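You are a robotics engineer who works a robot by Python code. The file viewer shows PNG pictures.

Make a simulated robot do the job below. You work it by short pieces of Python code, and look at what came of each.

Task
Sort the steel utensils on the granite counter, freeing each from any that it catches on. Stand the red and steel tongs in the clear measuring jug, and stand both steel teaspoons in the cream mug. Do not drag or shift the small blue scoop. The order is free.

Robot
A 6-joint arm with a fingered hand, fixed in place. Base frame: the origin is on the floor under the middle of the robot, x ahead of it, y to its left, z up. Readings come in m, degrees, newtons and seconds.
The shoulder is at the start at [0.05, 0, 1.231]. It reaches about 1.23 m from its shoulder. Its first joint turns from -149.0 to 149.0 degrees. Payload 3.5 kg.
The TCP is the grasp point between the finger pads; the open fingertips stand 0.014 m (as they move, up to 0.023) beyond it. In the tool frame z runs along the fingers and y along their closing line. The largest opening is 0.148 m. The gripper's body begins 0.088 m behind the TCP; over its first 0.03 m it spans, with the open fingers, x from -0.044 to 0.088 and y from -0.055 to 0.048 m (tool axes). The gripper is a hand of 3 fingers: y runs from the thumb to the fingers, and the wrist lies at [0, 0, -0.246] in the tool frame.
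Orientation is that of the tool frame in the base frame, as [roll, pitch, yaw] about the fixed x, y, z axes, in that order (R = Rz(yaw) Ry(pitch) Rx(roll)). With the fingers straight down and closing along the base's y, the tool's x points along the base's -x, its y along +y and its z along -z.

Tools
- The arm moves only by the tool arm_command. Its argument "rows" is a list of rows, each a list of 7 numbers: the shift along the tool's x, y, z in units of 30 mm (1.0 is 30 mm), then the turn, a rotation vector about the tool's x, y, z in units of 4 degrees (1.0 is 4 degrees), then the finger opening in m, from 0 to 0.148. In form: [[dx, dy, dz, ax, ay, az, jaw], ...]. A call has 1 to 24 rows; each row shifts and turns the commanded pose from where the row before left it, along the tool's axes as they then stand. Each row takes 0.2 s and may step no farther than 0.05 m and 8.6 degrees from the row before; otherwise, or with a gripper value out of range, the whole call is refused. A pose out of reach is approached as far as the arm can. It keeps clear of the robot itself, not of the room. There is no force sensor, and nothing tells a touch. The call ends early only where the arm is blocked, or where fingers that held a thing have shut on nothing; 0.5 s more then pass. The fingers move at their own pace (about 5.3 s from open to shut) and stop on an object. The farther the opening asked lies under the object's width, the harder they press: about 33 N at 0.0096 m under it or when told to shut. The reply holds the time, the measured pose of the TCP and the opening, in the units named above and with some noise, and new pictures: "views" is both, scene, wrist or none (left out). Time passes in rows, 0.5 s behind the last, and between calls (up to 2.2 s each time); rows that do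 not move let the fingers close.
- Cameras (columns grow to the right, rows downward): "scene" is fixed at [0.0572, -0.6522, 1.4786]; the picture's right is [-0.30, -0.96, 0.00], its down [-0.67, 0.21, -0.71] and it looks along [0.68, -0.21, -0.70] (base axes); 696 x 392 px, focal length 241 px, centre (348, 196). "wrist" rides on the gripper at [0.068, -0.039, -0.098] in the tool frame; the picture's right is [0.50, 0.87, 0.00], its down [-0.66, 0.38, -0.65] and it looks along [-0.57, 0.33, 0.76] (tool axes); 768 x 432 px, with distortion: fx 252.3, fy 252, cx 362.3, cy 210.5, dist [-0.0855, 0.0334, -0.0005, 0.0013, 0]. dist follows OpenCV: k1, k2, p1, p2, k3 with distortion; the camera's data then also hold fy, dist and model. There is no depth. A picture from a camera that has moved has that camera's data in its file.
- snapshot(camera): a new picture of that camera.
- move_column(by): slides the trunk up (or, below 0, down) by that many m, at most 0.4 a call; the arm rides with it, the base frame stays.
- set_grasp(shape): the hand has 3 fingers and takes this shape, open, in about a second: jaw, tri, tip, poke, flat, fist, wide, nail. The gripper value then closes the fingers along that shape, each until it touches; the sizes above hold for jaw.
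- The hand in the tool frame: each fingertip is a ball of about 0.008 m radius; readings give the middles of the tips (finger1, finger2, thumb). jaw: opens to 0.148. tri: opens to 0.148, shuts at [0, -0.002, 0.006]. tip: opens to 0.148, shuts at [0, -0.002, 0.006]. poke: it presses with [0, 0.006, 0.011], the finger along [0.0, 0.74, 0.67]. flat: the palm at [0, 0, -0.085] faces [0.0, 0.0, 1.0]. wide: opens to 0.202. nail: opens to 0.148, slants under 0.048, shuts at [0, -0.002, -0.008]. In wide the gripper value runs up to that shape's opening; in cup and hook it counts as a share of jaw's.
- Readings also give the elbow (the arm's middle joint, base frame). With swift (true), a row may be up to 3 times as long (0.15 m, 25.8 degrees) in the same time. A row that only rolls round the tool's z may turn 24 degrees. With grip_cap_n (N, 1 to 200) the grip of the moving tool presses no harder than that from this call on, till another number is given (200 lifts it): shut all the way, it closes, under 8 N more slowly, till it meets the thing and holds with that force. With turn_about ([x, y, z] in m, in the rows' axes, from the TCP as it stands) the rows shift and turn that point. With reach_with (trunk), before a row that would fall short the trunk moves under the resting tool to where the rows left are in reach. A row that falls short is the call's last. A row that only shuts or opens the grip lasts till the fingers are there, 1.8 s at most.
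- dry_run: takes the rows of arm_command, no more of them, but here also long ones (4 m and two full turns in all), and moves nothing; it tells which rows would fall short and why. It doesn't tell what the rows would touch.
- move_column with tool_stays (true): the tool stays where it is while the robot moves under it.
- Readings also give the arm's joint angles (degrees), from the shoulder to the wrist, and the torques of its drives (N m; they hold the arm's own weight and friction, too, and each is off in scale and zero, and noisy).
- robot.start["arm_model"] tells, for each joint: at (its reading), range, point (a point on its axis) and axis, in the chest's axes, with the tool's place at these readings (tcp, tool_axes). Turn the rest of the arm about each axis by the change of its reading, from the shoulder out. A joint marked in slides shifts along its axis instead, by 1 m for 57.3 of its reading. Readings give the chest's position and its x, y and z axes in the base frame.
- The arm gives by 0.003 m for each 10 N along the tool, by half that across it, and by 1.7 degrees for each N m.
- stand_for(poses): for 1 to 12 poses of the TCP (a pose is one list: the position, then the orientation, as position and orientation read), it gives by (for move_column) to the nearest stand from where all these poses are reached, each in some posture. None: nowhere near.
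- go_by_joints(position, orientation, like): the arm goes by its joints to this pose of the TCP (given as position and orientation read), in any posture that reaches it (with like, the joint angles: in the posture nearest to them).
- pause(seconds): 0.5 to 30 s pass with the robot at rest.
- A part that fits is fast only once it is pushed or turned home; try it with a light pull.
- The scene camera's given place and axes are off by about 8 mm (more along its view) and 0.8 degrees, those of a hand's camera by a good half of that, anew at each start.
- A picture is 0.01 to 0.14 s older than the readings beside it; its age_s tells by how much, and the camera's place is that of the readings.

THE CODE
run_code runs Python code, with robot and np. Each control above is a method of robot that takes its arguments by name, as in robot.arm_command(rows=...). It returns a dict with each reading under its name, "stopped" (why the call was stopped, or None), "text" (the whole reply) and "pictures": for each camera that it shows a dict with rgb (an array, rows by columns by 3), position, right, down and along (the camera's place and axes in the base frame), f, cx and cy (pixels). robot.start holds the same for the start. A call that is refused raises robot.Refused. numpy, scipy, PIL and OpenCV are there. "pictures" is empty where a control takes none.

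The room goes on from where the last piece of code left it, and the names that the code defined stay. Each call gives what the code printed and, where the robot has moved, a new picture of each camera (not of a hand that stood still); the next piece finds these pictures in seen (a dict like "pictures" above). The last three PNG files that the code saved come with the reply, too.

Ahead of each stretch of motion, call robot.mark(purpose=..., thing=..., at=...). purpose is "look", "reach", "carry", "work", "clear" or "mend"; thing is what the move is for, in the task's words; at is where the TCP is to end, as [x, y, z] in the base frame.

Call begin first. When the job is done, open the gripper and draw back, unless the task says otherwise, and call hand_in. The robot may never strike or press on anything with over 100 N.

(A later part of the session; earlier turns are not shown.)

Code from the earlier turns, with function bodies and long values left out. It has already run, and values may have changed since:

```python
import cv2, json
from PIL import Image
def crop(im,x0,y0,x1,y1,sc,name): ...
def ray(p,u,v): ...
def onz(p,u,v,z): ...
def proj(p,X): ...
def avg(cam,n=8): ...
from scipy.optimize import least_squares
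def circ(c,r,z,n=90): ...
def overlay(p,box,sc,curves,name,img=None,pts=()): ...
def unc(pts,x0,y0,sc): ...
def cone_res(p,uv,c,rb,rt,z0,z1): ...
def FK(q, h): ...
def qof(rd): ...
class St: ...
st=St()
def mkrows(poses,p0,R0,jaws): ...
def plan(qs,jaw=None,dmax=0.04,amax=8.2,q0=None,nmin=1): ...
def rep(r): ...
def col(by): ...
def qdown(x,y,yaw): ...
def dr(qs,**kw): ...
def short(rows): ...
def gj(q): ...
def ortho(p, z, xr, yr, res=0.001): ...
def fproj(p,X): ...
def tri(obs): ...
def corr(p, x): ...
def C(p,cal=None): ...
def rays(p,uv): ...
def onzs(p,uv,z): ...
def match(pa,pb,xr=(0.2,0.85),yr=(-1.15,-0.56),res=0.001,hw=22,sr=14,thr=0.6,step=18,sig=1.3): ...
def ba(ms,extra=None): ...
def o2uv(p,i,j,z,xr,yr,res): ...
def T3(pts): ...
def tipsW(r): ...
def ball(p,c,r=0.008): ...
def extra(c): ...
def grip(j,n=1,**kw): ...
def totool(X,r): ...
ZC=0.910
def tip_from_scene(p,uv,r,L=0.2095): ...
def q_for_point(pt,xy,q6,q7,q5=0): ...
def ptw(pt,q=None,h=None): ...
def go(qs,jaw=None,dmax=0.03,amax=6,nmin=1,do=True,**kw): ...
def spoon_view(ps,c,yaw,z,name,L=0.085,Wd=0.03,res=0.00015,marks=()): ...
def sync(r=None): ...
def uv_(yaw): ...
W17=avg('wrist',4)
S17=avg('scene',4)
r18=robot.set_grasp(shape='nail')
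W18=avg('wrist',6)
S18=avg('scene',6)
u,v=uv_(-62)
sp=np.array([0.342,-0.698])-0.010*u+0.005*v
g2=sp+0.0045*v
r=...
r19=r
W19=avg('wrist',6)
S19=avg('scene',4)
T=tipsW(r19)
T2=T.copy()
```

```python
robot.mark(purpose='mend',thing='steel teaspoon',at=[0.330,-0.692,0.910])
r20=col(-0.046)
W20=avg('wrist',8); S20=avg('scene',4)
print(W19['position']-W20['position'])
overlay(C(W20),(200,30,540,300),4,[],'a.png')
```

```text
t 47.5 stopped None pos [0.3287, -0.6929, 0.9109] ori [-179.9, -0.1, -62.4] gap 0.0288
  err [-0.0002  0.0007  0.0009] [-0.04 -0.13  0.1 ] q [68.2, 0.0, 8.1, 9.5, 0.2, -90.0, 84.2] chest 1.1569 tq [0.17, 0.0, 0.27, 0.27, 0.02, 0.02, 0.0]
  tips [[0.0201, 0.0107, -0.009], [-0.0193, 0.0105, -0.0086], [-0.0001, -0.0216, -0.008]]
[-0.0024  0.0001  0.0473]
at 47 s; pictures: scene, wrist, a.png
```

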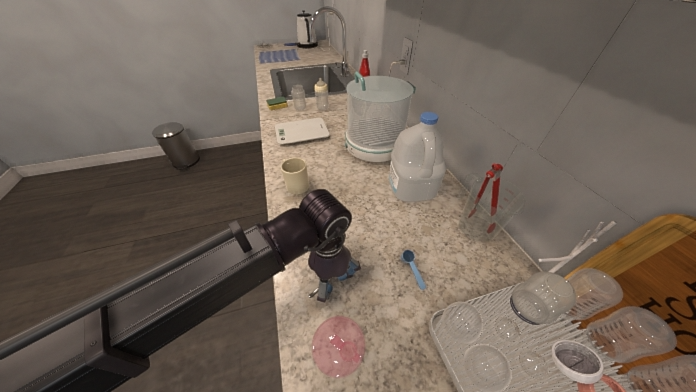

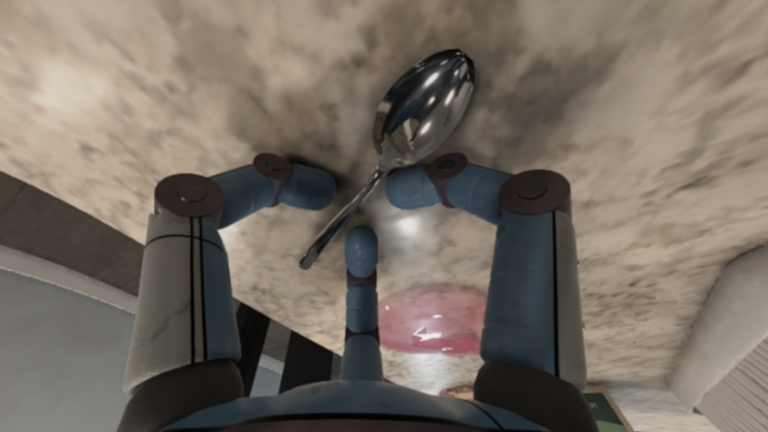

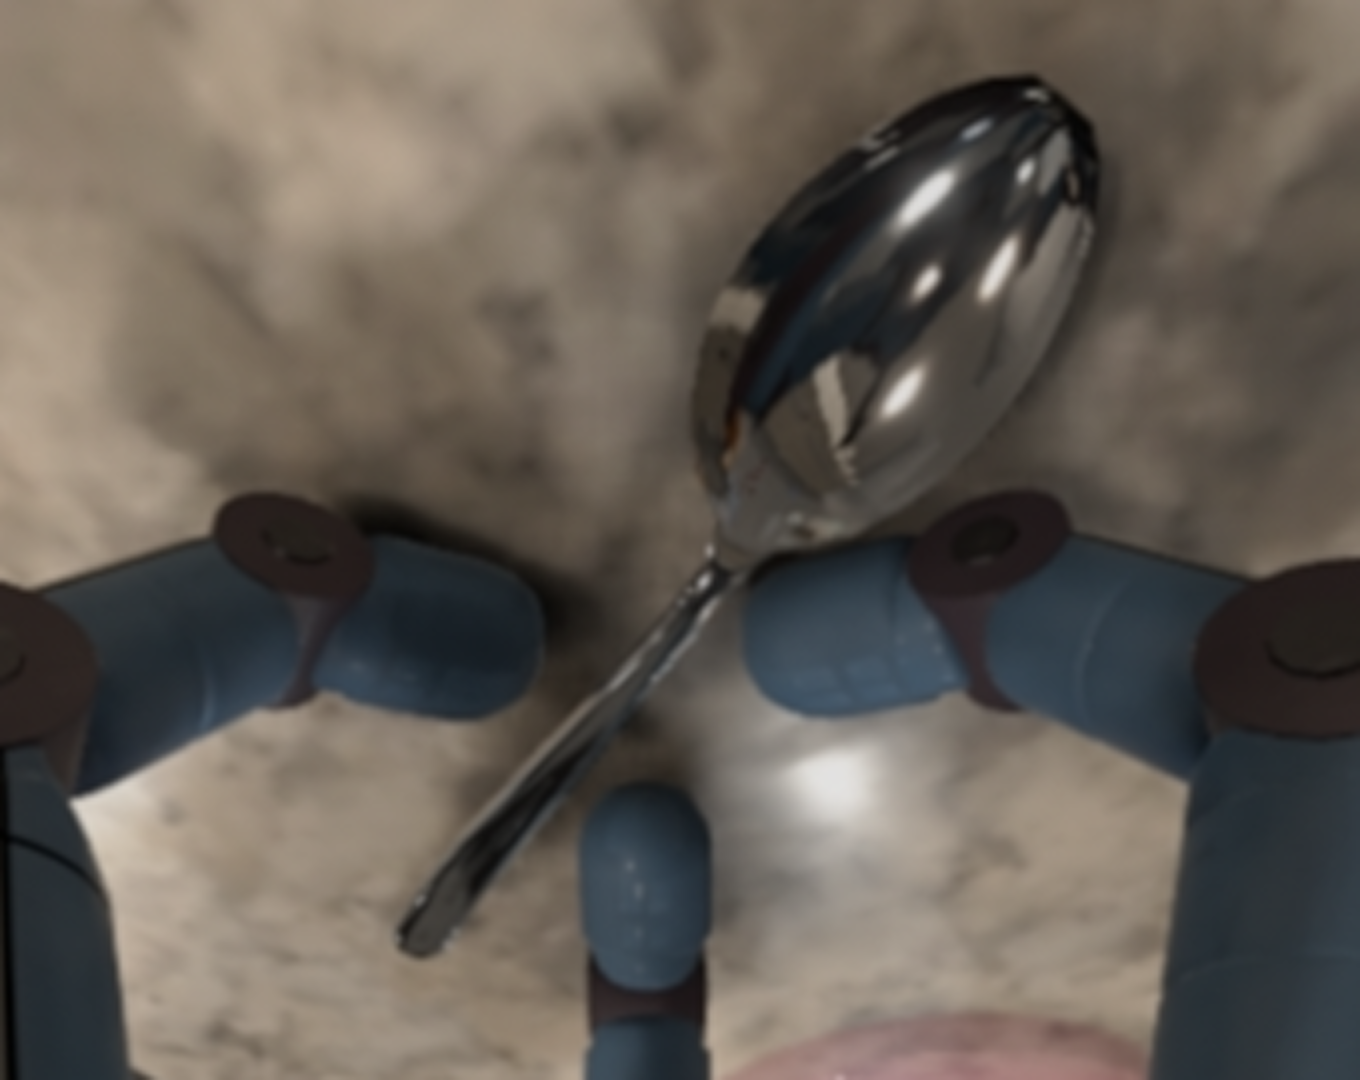

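```python
r21=col(-0.002)
W21=avg('wrist',8)
def relz(Wa,Wb):
    # true drop of the camera between two pictures, from the counter's pattern
    B=dict(Wb); 
    for k in ('position','right','down','along'): B[k]=Wa[k]
    c=Wa['position']; m=match(Wa,B,xr=(c[0]-0.15,c[0]+0.15),yr=(c[1]-0.15,c[1]+0.15),res=0.0005,hw=25,sr=12,thr=0.8,step=20)[2]
    A=C(Wa)
    def res(x):
        Bq=dict(A); Bq['position']=A['position']+x
        return (onzs(A,m[:,:2],ZC)-onzs(Bq,m[:,2:],ZC))[:,:2].ravel()/0.0003
    f=least_squares(res,np.zeros(3),loss='soft_l1',x_scale=0.001); return len(m),f.x.round(5)
print(relz(W20,W21))
d=np.abs(W21['f32']-W20['f32']).mean(2)
Image.fromarray(cv2.resize(np.clip(d*8,0,255).astype(np.uint8),None,fx=1.5,fy=1.5)).save('a.png')
```

```text
t 48.1 stopped None pos [0.3279, -0.6937, 0.9096] ori [-179.8, -0.2, -62.4] gap 0.0295
  err [-0.001  -0.0001  0.0016] [-0.08 -0.27  0.1 ] q [68.2, 0.0, 8.1, 9.5, 0.3, -89.9, 84.2] chest 1.154 tq [0.34, 0.0, -0.95, -0.95, 0.03, -0.22, 0.0]
  tips [[0.0193, 0.0108, -0.0088], [-0.0186, 0.0112, -0.0087], [-0.0001, -0.0216, -0.008]]
(78, array([-0.0001 , -0.00001, -0.00117]))
at 48 s; pictures: scene, wrist, a.png
```

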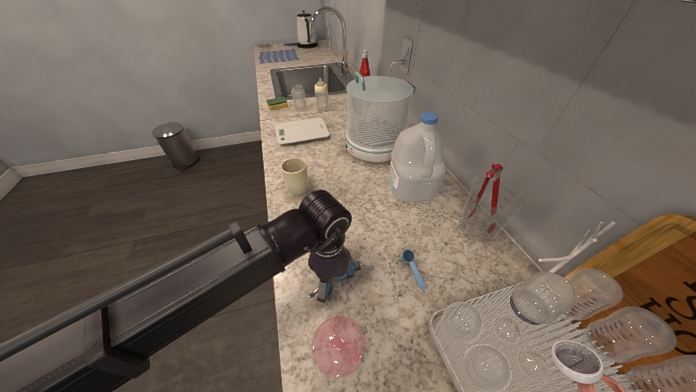

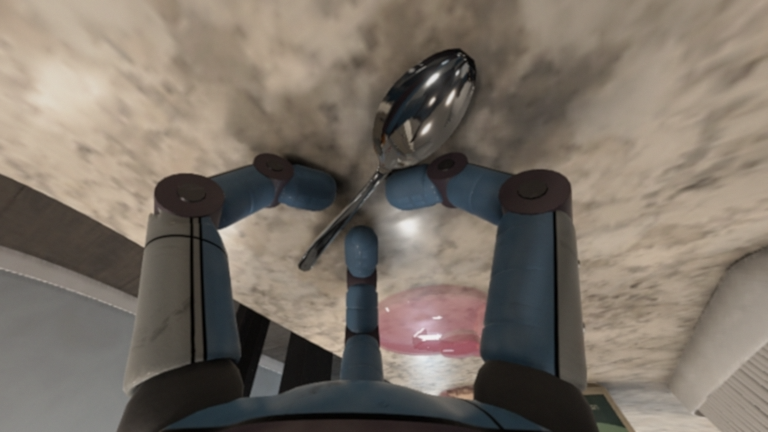

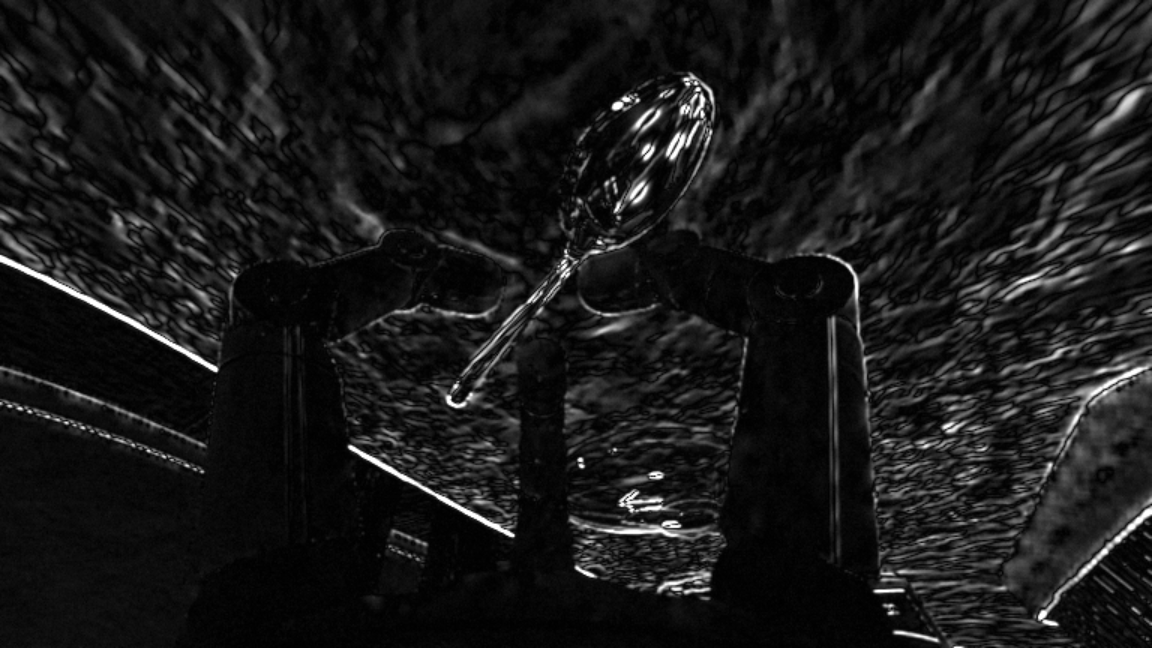

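```python
r22=grip(0.0,2,grip_cap_n=5)
W22=avg('wrist',4); S22=avg('scene',4)
overlay(C(W22),(200,30,540,300),4,[],'a.png')
```

```text
t 49.9 stopped None pos [0.3284, -0.6928, 0.9089] ori [-179.8, -0.1, -62.4] gap 0.0102
  err [-0.0005  0.0008  0.0009] [ 0.   -0.22  0.1 ] q [68.2, 0.0, 8.1, 9.5, 0.3, -90.0, 84.2] chest 1.1551 tq [0.27, 0.01, 0.92, 0.65, -0.08, 0.1, -0.01]
  tips [[0.0079, 0.0049, -0.0103], [-0.0079, 0.0063, -0.0099], [-0.0005, -0.0132, -0.0088]]
at 50 s; pictures: scene, wrist, a.png
```

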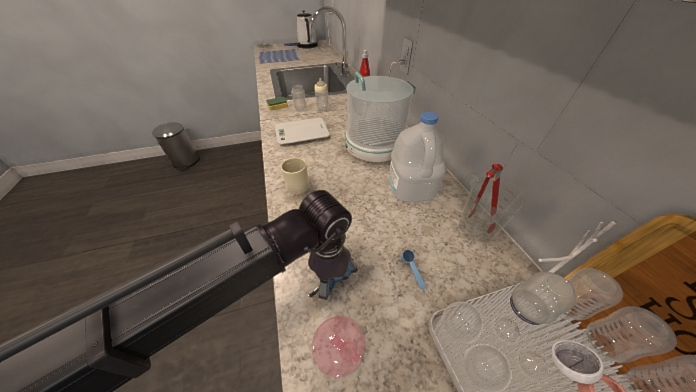

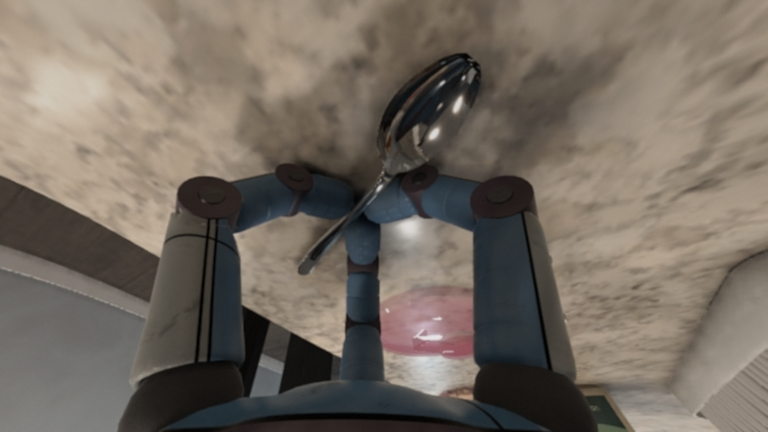

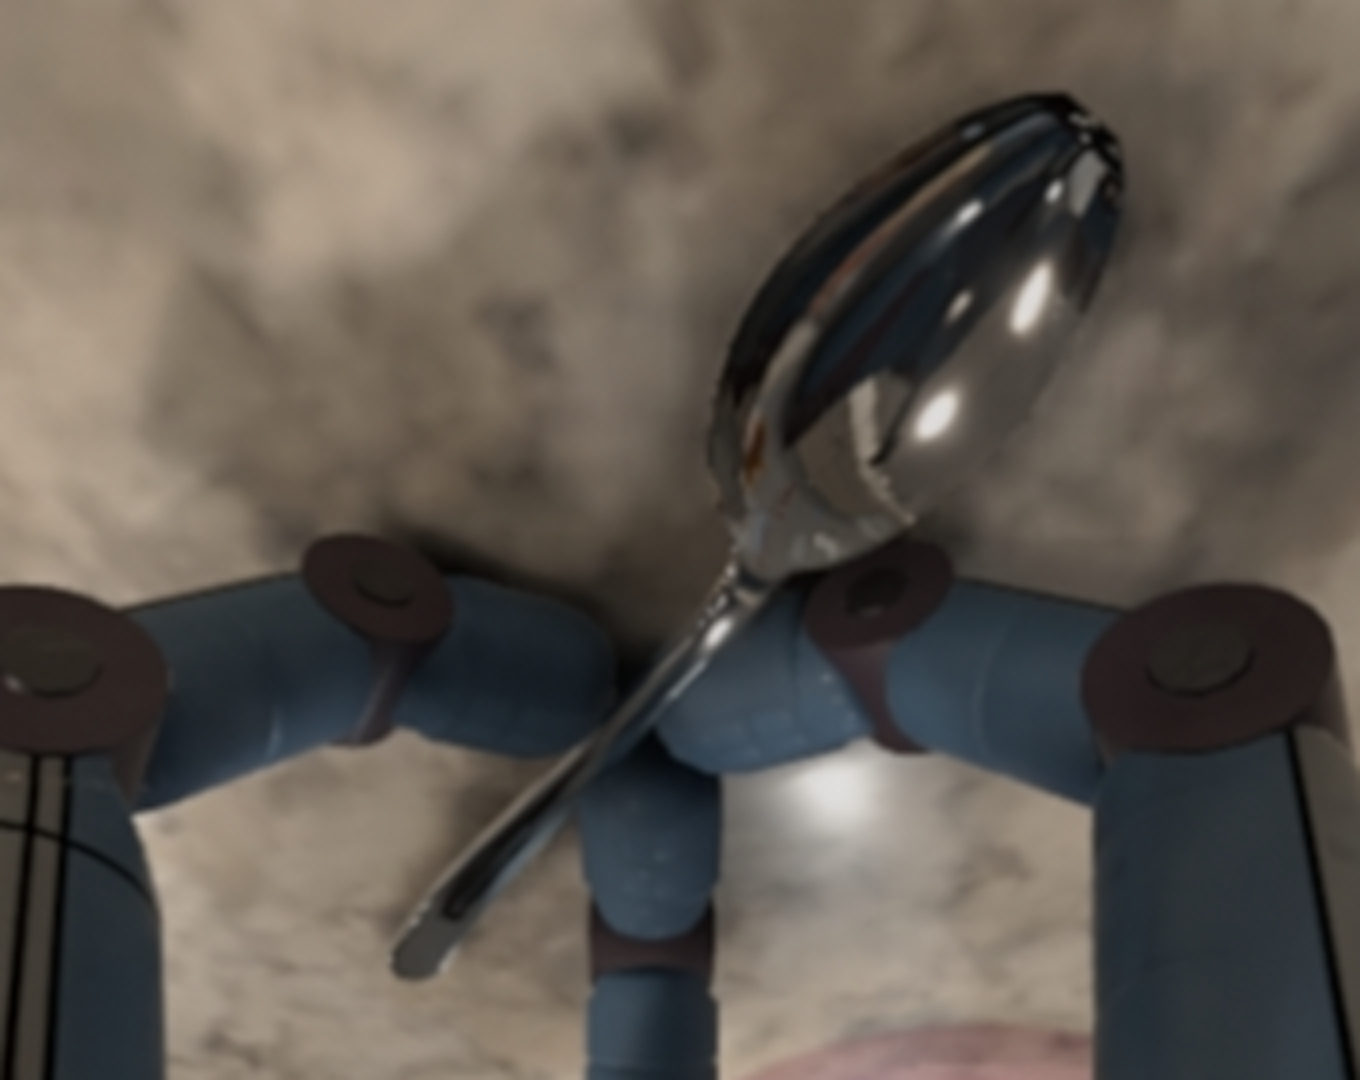

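```python
robot.mark(purpose='carry',thing='steel teaspoon',at=[0.68,-0.66,1.035])
r23=col(0.012)
if not r23['stopped']: r23=col(0.02)
W23=avg('wrist',4); S23=avg('scene',4)
overlay(C(W23),(200,30,540,300),4,[],'a.png'); crop(S23['rgb'],290,220,390,310,10,'b.png')
```

```text
t 50.9 stopped None pos [0.3293, -0.6932, 0.9207] ori [-179.9, -0.1, -62.4] gap 0.0028
  err [0.0004 0.0004 0.0007] [-0.04 -0.13  0.1 ] q [68.2, 0.0, 8.1, 9.5, 0.2, -90.0, 84.2] chest 1.1649 tq [0.04, 0.01, 0.09, 0.08, 0.03, 0.02, 0.0]
  tips [[0.0076, 0.0039, -0.0092], [-0.0068, 0.0037, -0.0072], [0.0002, -0.0104, -0.0077]]
t 51.8 stopped None pos [0.328, -0.6934, 0.9402] ori [-179.9, -0.1, -62.4] gap 0.0
  err [-0.0009  0.0002  0.0002] [-0.04 -0.13  0.1 ] q [68.2, 0.0, 8.1, 9.5, 0.2, -90.0, 84.2] chest 1.1851 tq [0.01, 0.0, 0.15, 0.14, 0.01, 0.02, 0.0]
  tips [[0.0054, 0.0048, -0.007], [-0.0074, 0.003, -0.0066], [0.001, -0.0081, -0.0069]]
at 52 s; pictures: scene, wrist, a.png, b.png
```

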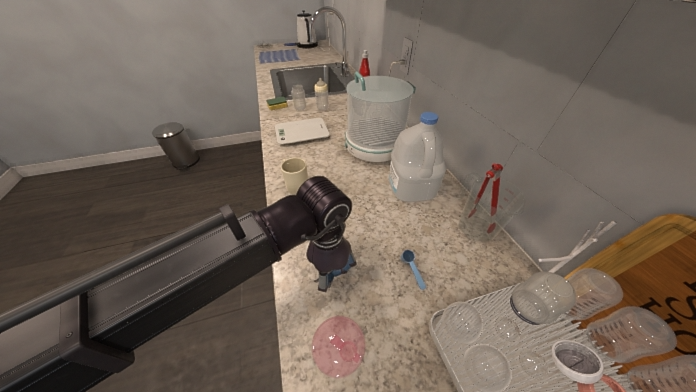

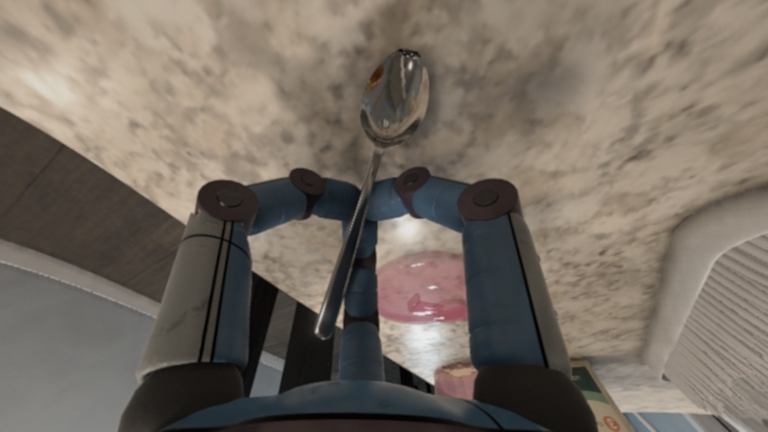

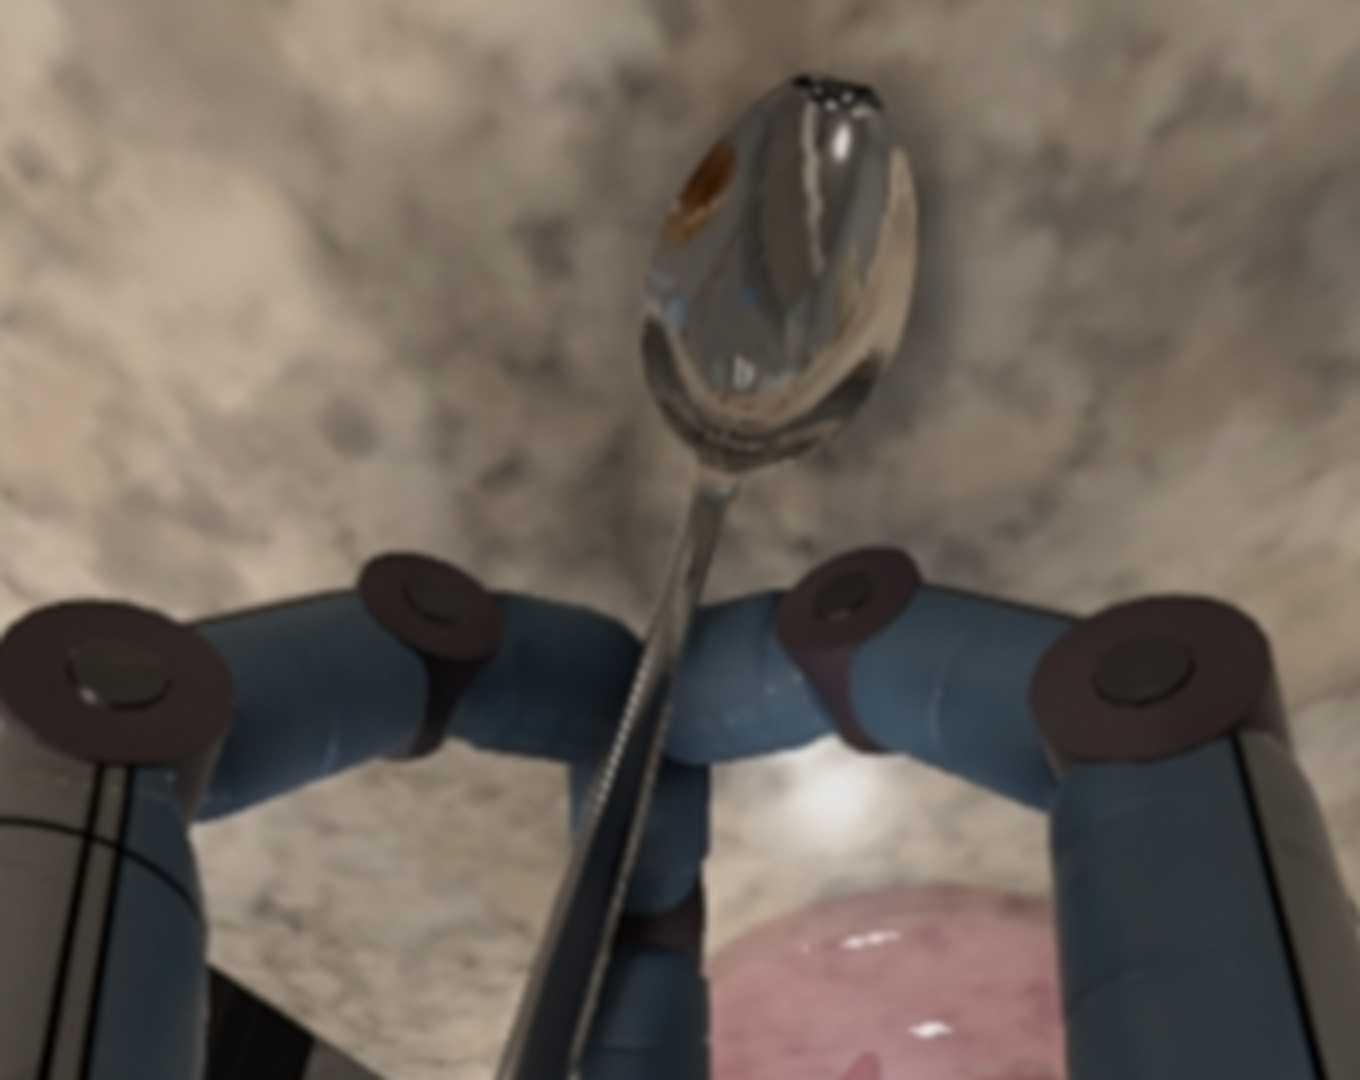

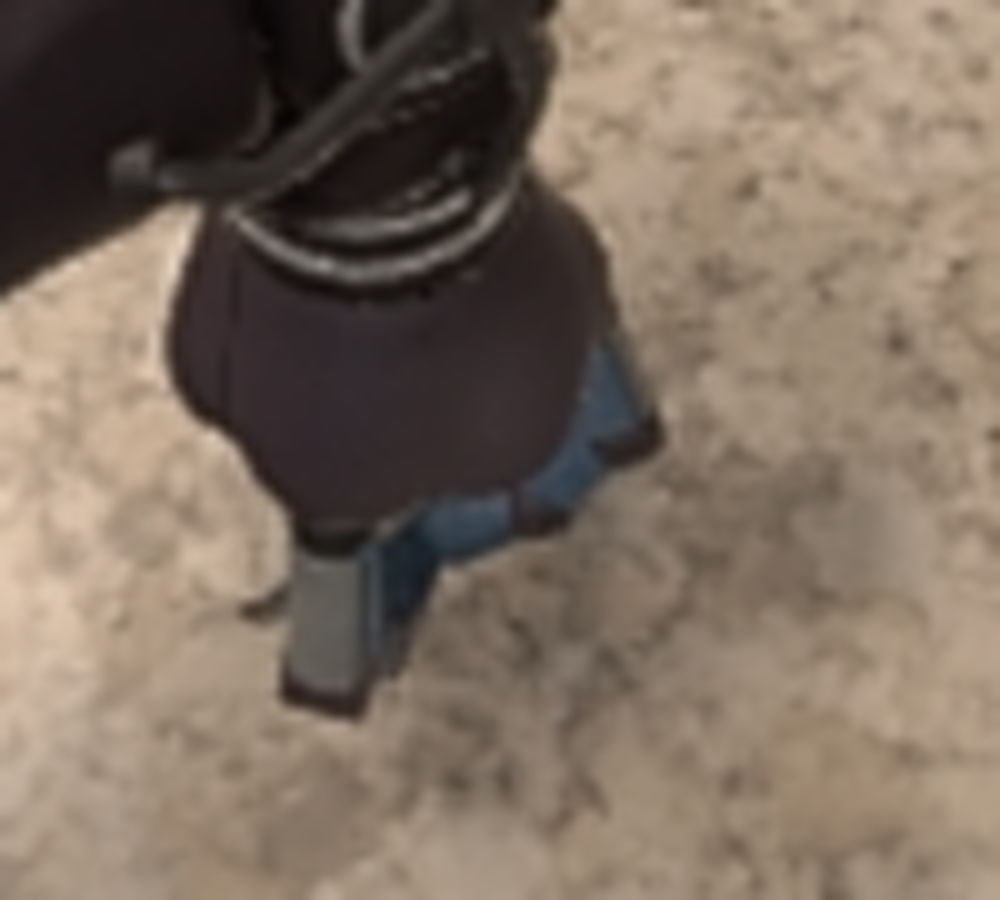

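```python
robot.mark(purpose='mend',thing='steel teaspoon',at=[0.329,-0.693,0.912])
r=col(-0.028)
r=grip(0.036,1,grip_cap_n=30)
W24=avg('wrist',2)
overlay(C(W24),(200,30,540,300),3,[],'a.png')
```

```text
t 52.8 stopped None pos [0.329, -0.6929, 0.912] ori [-179.9, -0.1, -62.4] gap 0.0
  err [0.0001 0.0007 0.    ] [-0.04 -0.13  0.1 ] q [68.2, 0.0, 8.1, 9.5, 0.2, -89.9, 84.2] chest 1.1578 tq [-0.04, -0.01, -0.01, 0.43, 0.02, 0.02, -0.02]
  tips [[0.0054, 0.0048, -0.007], [-0.0074, 0.003, -0.0066], [0.001, -0.0081, -0.0069]]
t 54.0 stopped None pos [0.329, -0.6929, 0.912] ori [-179.9, -0.1, -62.4] gap 0.0345
  err [0.0001 0.0007 0.    ] [-0.04 -0.13  0.1 ] q [68.2, 0.0, 8.1, 9.5, 0.2, -89.9, 84.2] chest 1.1578 tq [0.04, 0.02, -0.03, 0.24, 0.02, 0.02, 0.0]
  tips [[0.0216, 0.0129, -0.0084], [-0.0218, 0.0134, -0.0078], [-0.0002, -0.0264, -0.0081]]
at 54 s; pictures: scene, wrist, a.png
```

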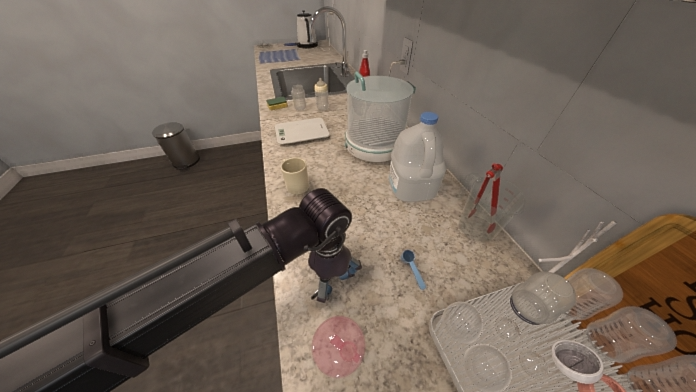

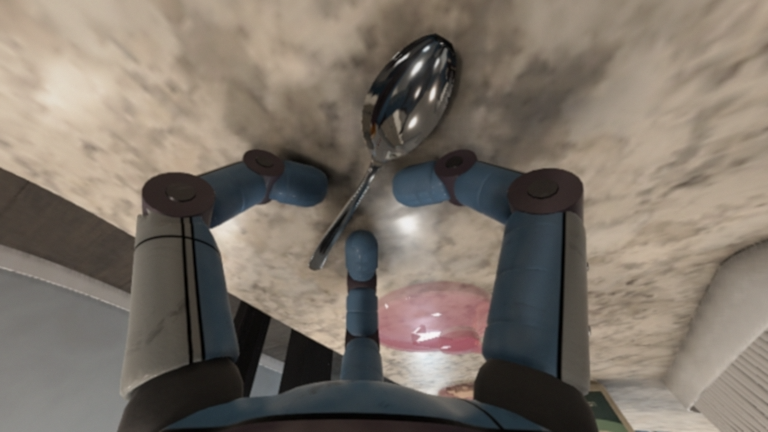

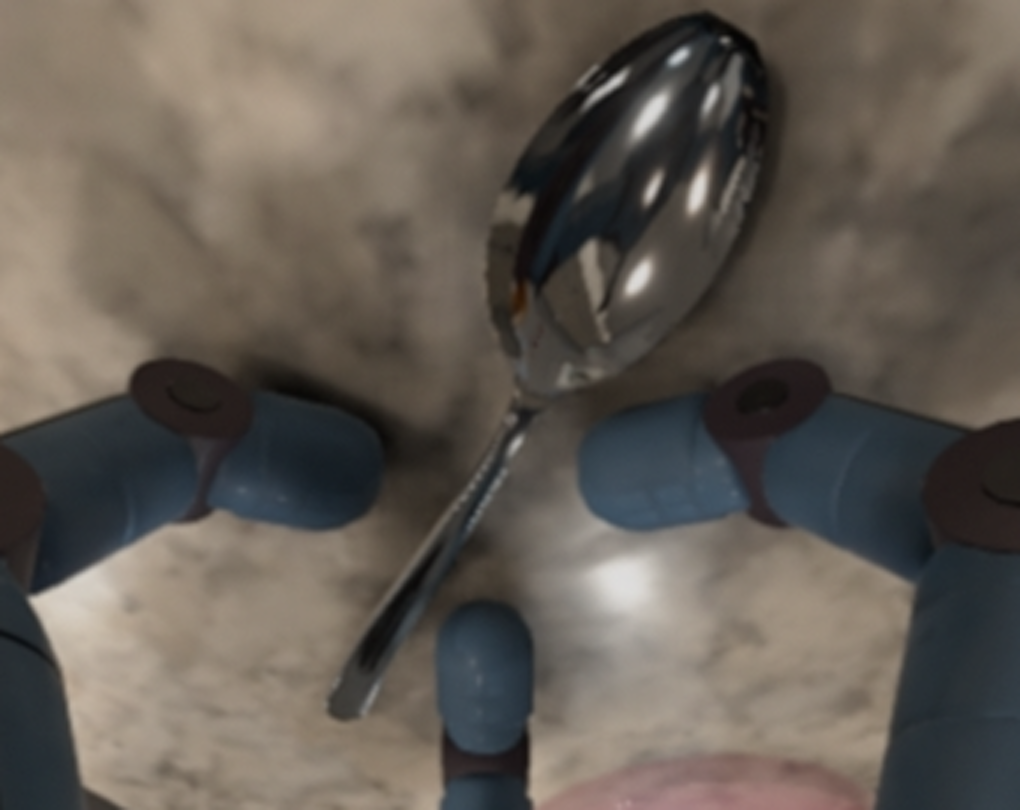

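```python
W24=avg('wrist',6)
robot.mark(purpose='mend',thing='steel teaspoon',at=[0.36,-0.733,0.925])
r=col(0.04)
r25=robot.set_grasp(shape='tri'); rep(r25)
W25=avg('wrist',6); S25=avg('scene',6)
bk2=spoon_view([S25,W24,W25],(0.342,-0.698),-55,ZC+0.010,'b.png',Wd=0.021)
```

```text
t 55.0 stopped None pos [0.3279, -0.6936, 0.9524] ori [-179.9, -0.1, -62.4] gap 0.0345
  err [-0.001   0.      0.0004] [-0.04 -0.13  0.1 ] q [68.2, 0.0, 8.1, 9.5, 0.2, -89.9, 84.2] chest 1.1982 tq [0.6, -0.01, 0.42, 0.32, 0.01, 0.01, -0.04]
  tips [[0.0216, 0.0129, -0.0084], [-0.0218, 0.0134, -0.0078], [-0.0002, -0.0264, -0.0081]]
t 55.9 stopped None pos [0.3278, -0.6937, 0.9524] ori [-179.9, -0.1, -62.4] gap 0.1427
  err [-0.0011 -0.0001  0.0004] [-0.04 -0.13  0.1 ] q [68.2, 0.0, 8.1, 9.5, 0.2, -90.0, 84.2] chest 1.1982 tq [0.0, 0.0, 0.22, 0.11, 0.03, 0.01, 0.0]
  tips [[0.0705, 0.0413, 0.0058], [-0.0701, 0.0414, 0.0068], [-0.0002, -0.0804, 0.0065]]
at 56 s; pictures: scene, wrist, b.png
```

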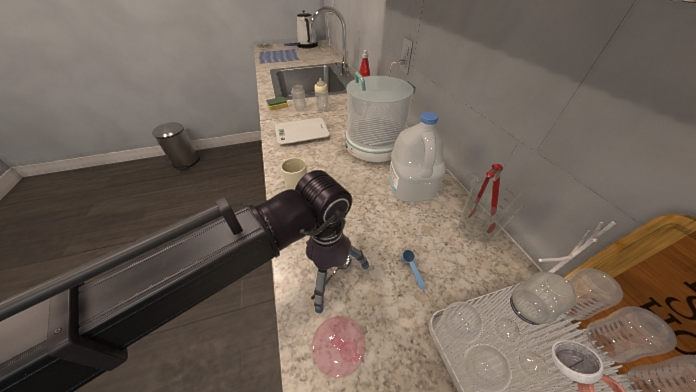

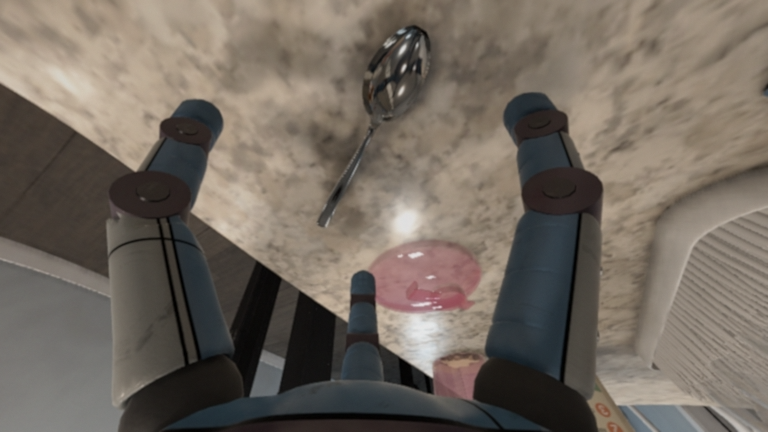

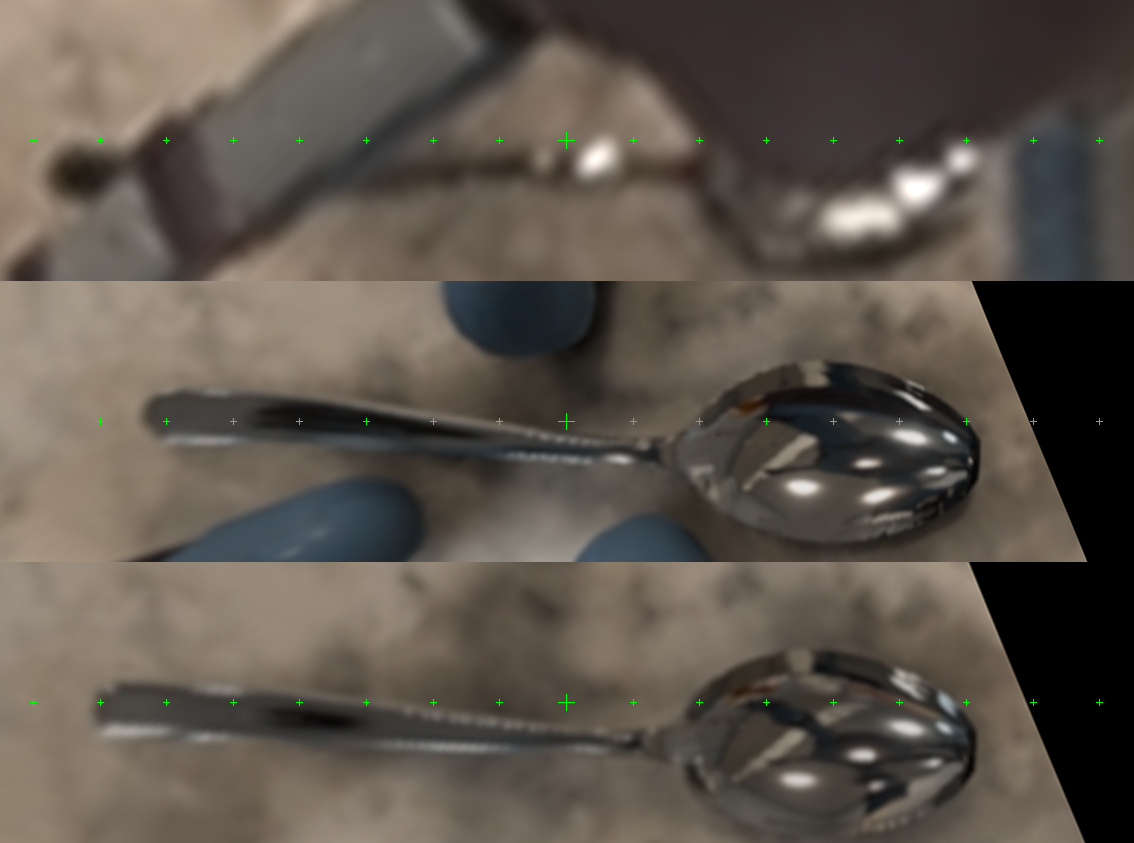

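```python
u,v=uv_(-55); bc=np.array([0.342,-0.698])+0.038*u+0.0052*v; g2=bc+0.003*v
robot.mark(purpose='mend',thing='steel teaspoon',at=[*g2.round(3).tolist(),0.9245])
r26=go([qdown(*g2,-56)],0.052,nmin=7)
W26=avg('wrist',6); S26=avg('scene',4)
T=tipsW(r26); T2=T.copy(); T2[:,2]=ZC+0.009
overlay(C(W26),(200,30,540,300),4,[ball(C(W26),c) for c in T2],'a.png')
```

```text
plan rows 7 k 1 dz 0 ok True
t 57.9 stopped None pos [0.3576, -0.7333, 0.9526] ori [-179.8, 0.2, -56.0] gap 0.0524
  err [0.0005 0.0005 0.0006] [ 0.28 -0.05 -0.  ] q [67.3, 0.0, 9.5, 10.9, 0.2, -90.1, 78.7] chest 1.1982 tq [-0.5, -0.03, 0.3, -0.35, 0.03, 0.1, -0.01]
  tips [[0.0249, 0.0134, 0.0049], [-0.025, 0.0134, 0.0053], [-0.0009, -0.0354, 0.0053]]
at 58 s; pictures: scene, wrist, a.png
```

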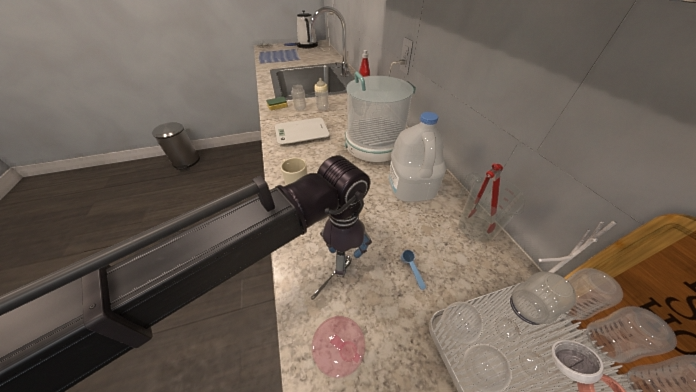

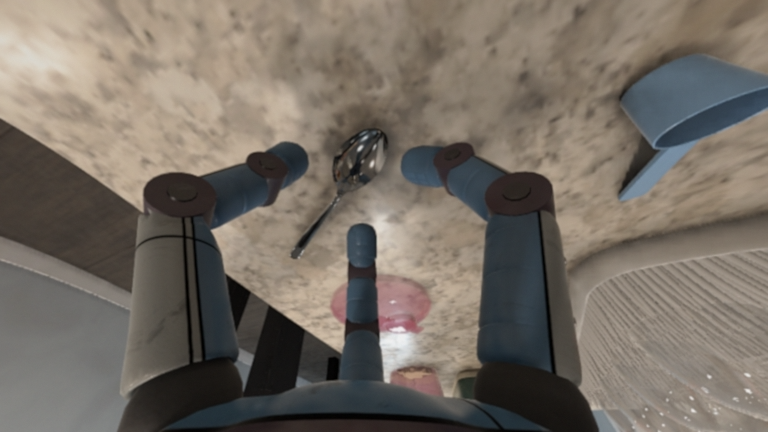

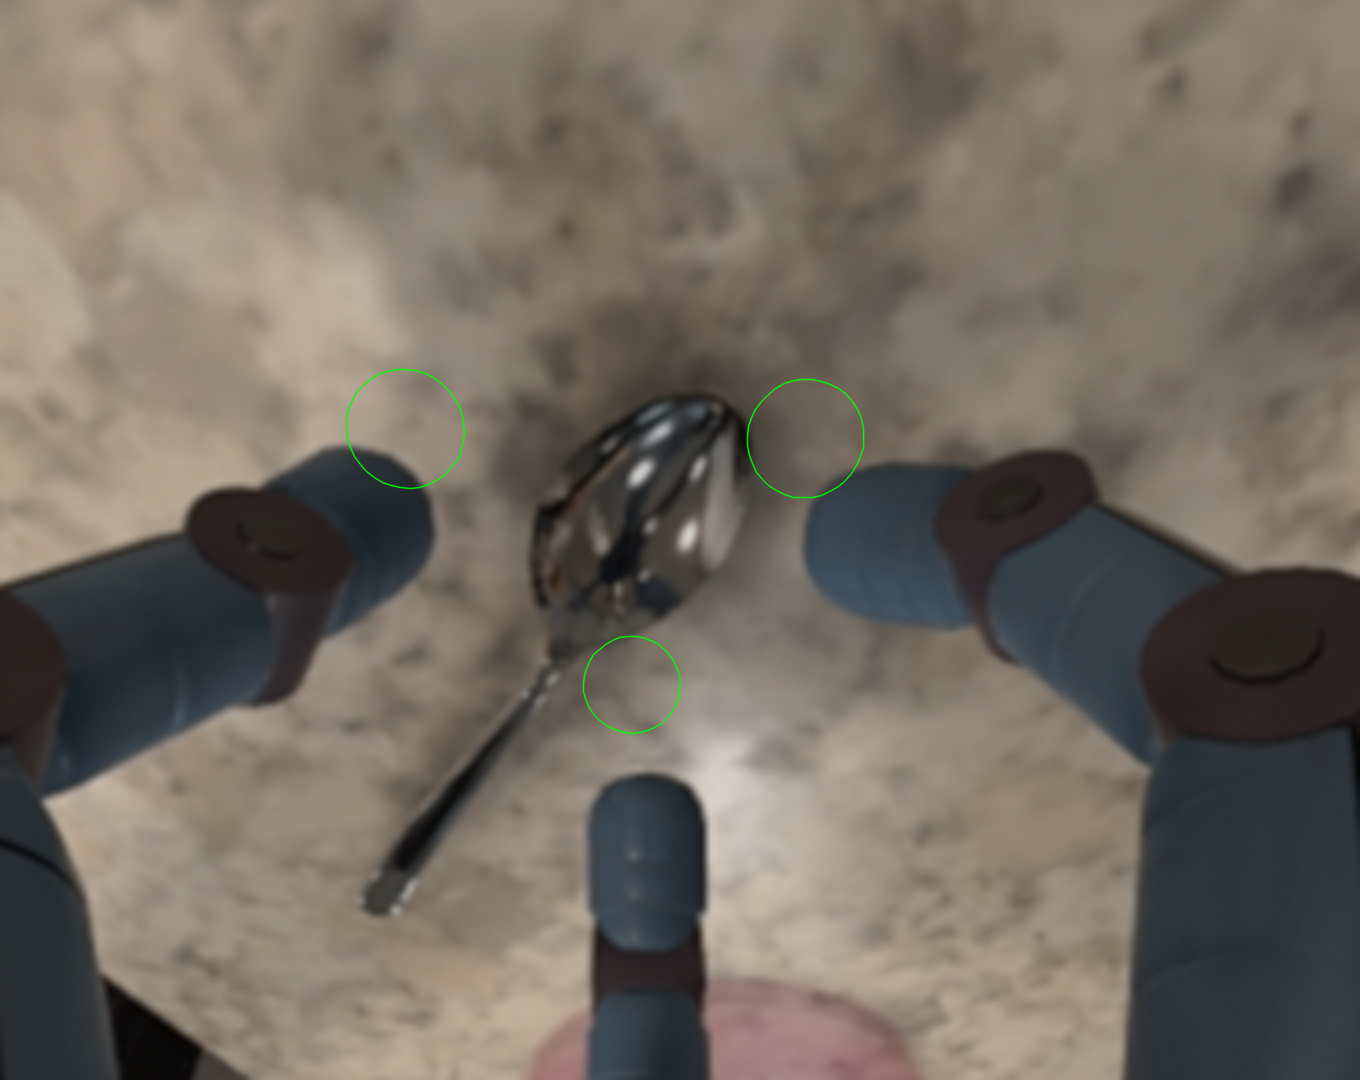

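```python
r=robot.pause(seconds=0.5); rep(r)
if min(np.hypot(t[0],t[1]) for t in r['fingertips'])<0.031: r=grip(0.058)
r27=col(-0.0278)
W27=avg('wrist',6); S27=avg('scene',4)
overlay(C(W27),(200,30,540,300),4,[ball(C(W27),c) for c in tipsW(r27)],'a.png')
```

```text
t 58.4 stopped None pos [0.3577, -0.7334, 0.9526] ori [-179.8, 0.1, -56.0] gap 0.0525
  err [0.0006 0.0004 0.0006] [ 0.19 -0.11 -0.  ] q [67.3, 0.0, 9.5, 10.9, 0.2, -90.1, 78.7] chest 1.1982 tq [0.11, 0.0, -0.2, -0.33, 0.01, 0.02, 0.02]
  tips [[0.0272, 0.0161, 0.0053], [-0.0277, 0.0165, 0.0051], [0.0005, -0.0323, 0.005]]
t 59.4 stopped None pos [0.3563, -0.7341, 0.9247] ori [-179.8, 0.2, -56.0] gap 0.0525
  err [-0.0008 -0.0003  0.0005] [ 0.28 -0.05 -0.  ] q [67.3, 0.0, 9.5, 10.9, 0.2, -90.1, 78.7] chest 1.171 tq [-0.16, 0.02, -0.1, -0.12, -0.01, -0.11, 0.03]
  tips [[0.0292, 0.017, 0.0055], [-0.0286, 0.0177, 0.0065], [-0.0002, -0.0341, 0.0054]]
at 59 s; pictures: scene, wrist, a.png
```

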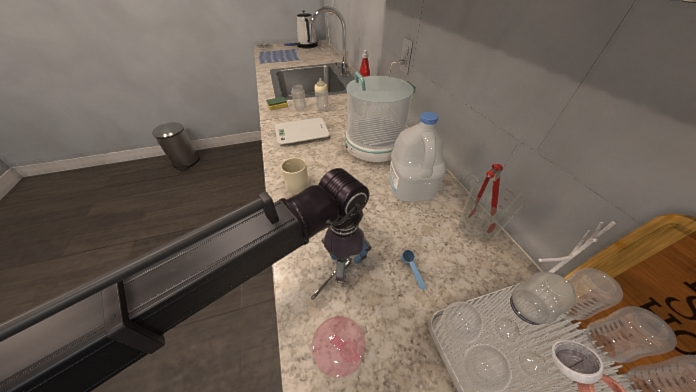

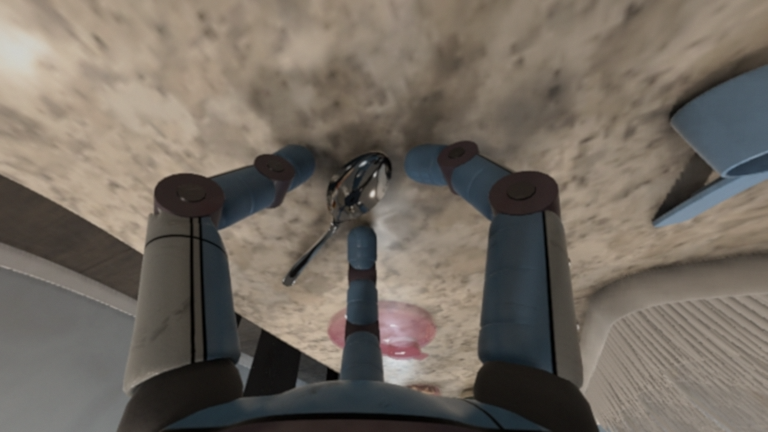

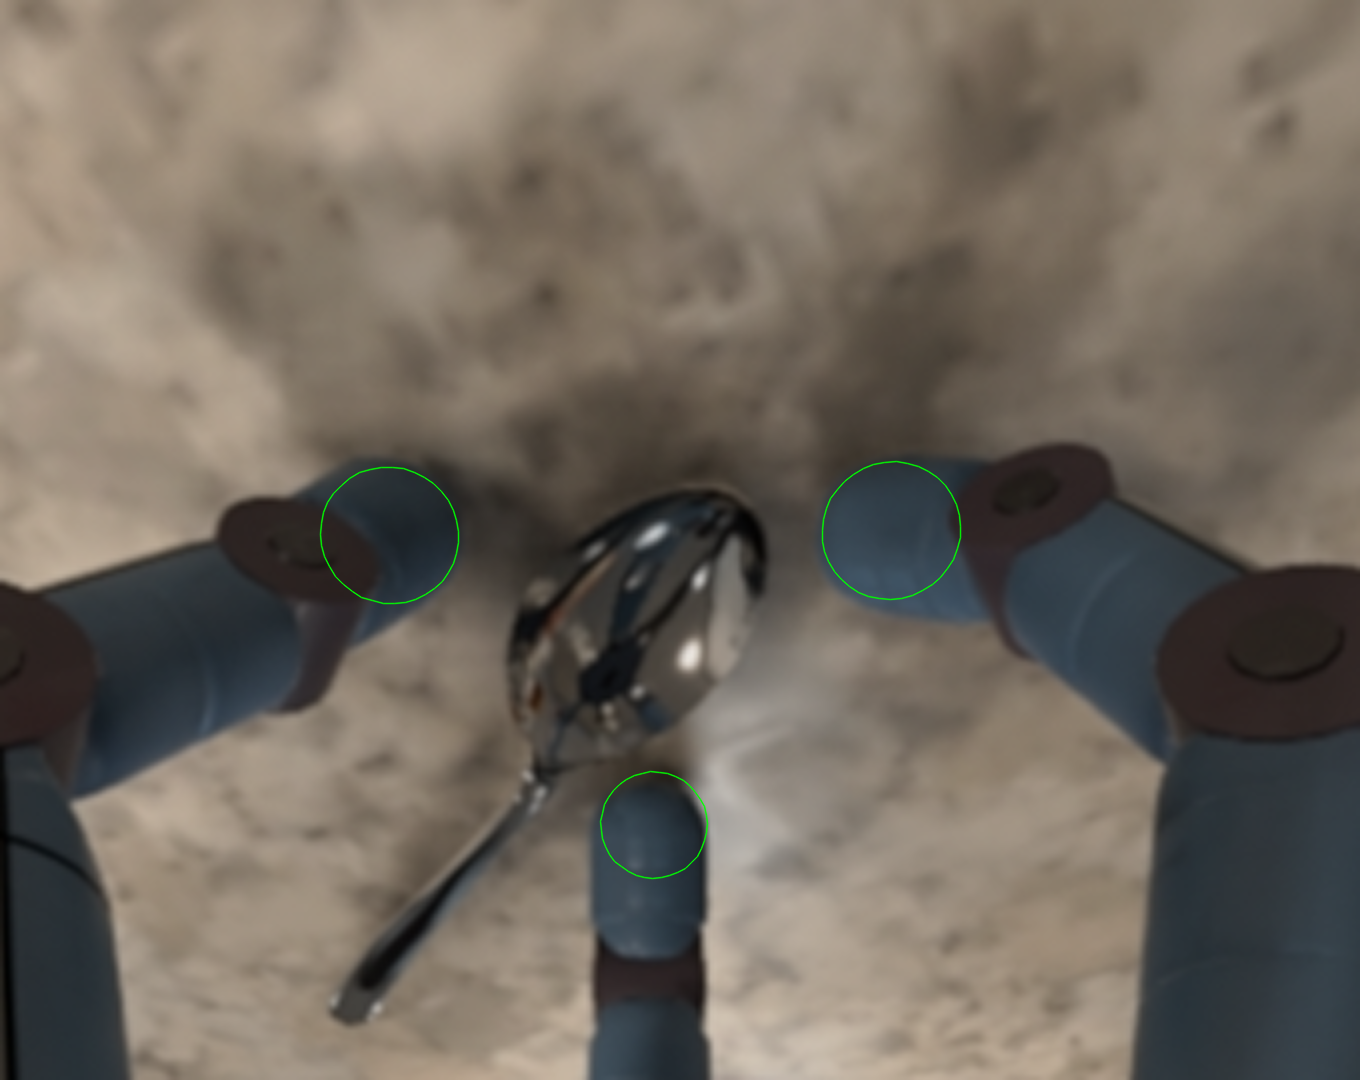

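```python
r28=grip(0.0,2,grip_cap_n=5)
W28=avg('wrist',4); S28=avg('scene',4)
overlay(C(W28),(200,60,540,330),4,[],'a.png')
```

```text
t 63.6 stopped None pos [0.3564, -0.7346, 0.9245] ori [-179.8, 0.1, -56.1] gap 0.0173
  err [-0.0007 -0.0008  0.0003] [ 0.19 -0.11 -0.1 ] q [67.4, 0.0, 9.5, 10.9, 0.2, -90.1, 78.7] chest 1.171 tq [0.13, 0.01, -0.17, -0.16, 0.01, 0.02, 0.01]
  tips [[0.0165, 0.0106, 0.0039], [-0.002, 0.0005, 0.0045], [0.0004, -0.0174, 0.0055]]
at 64 s; pictures: scene, wrist, a.png
```

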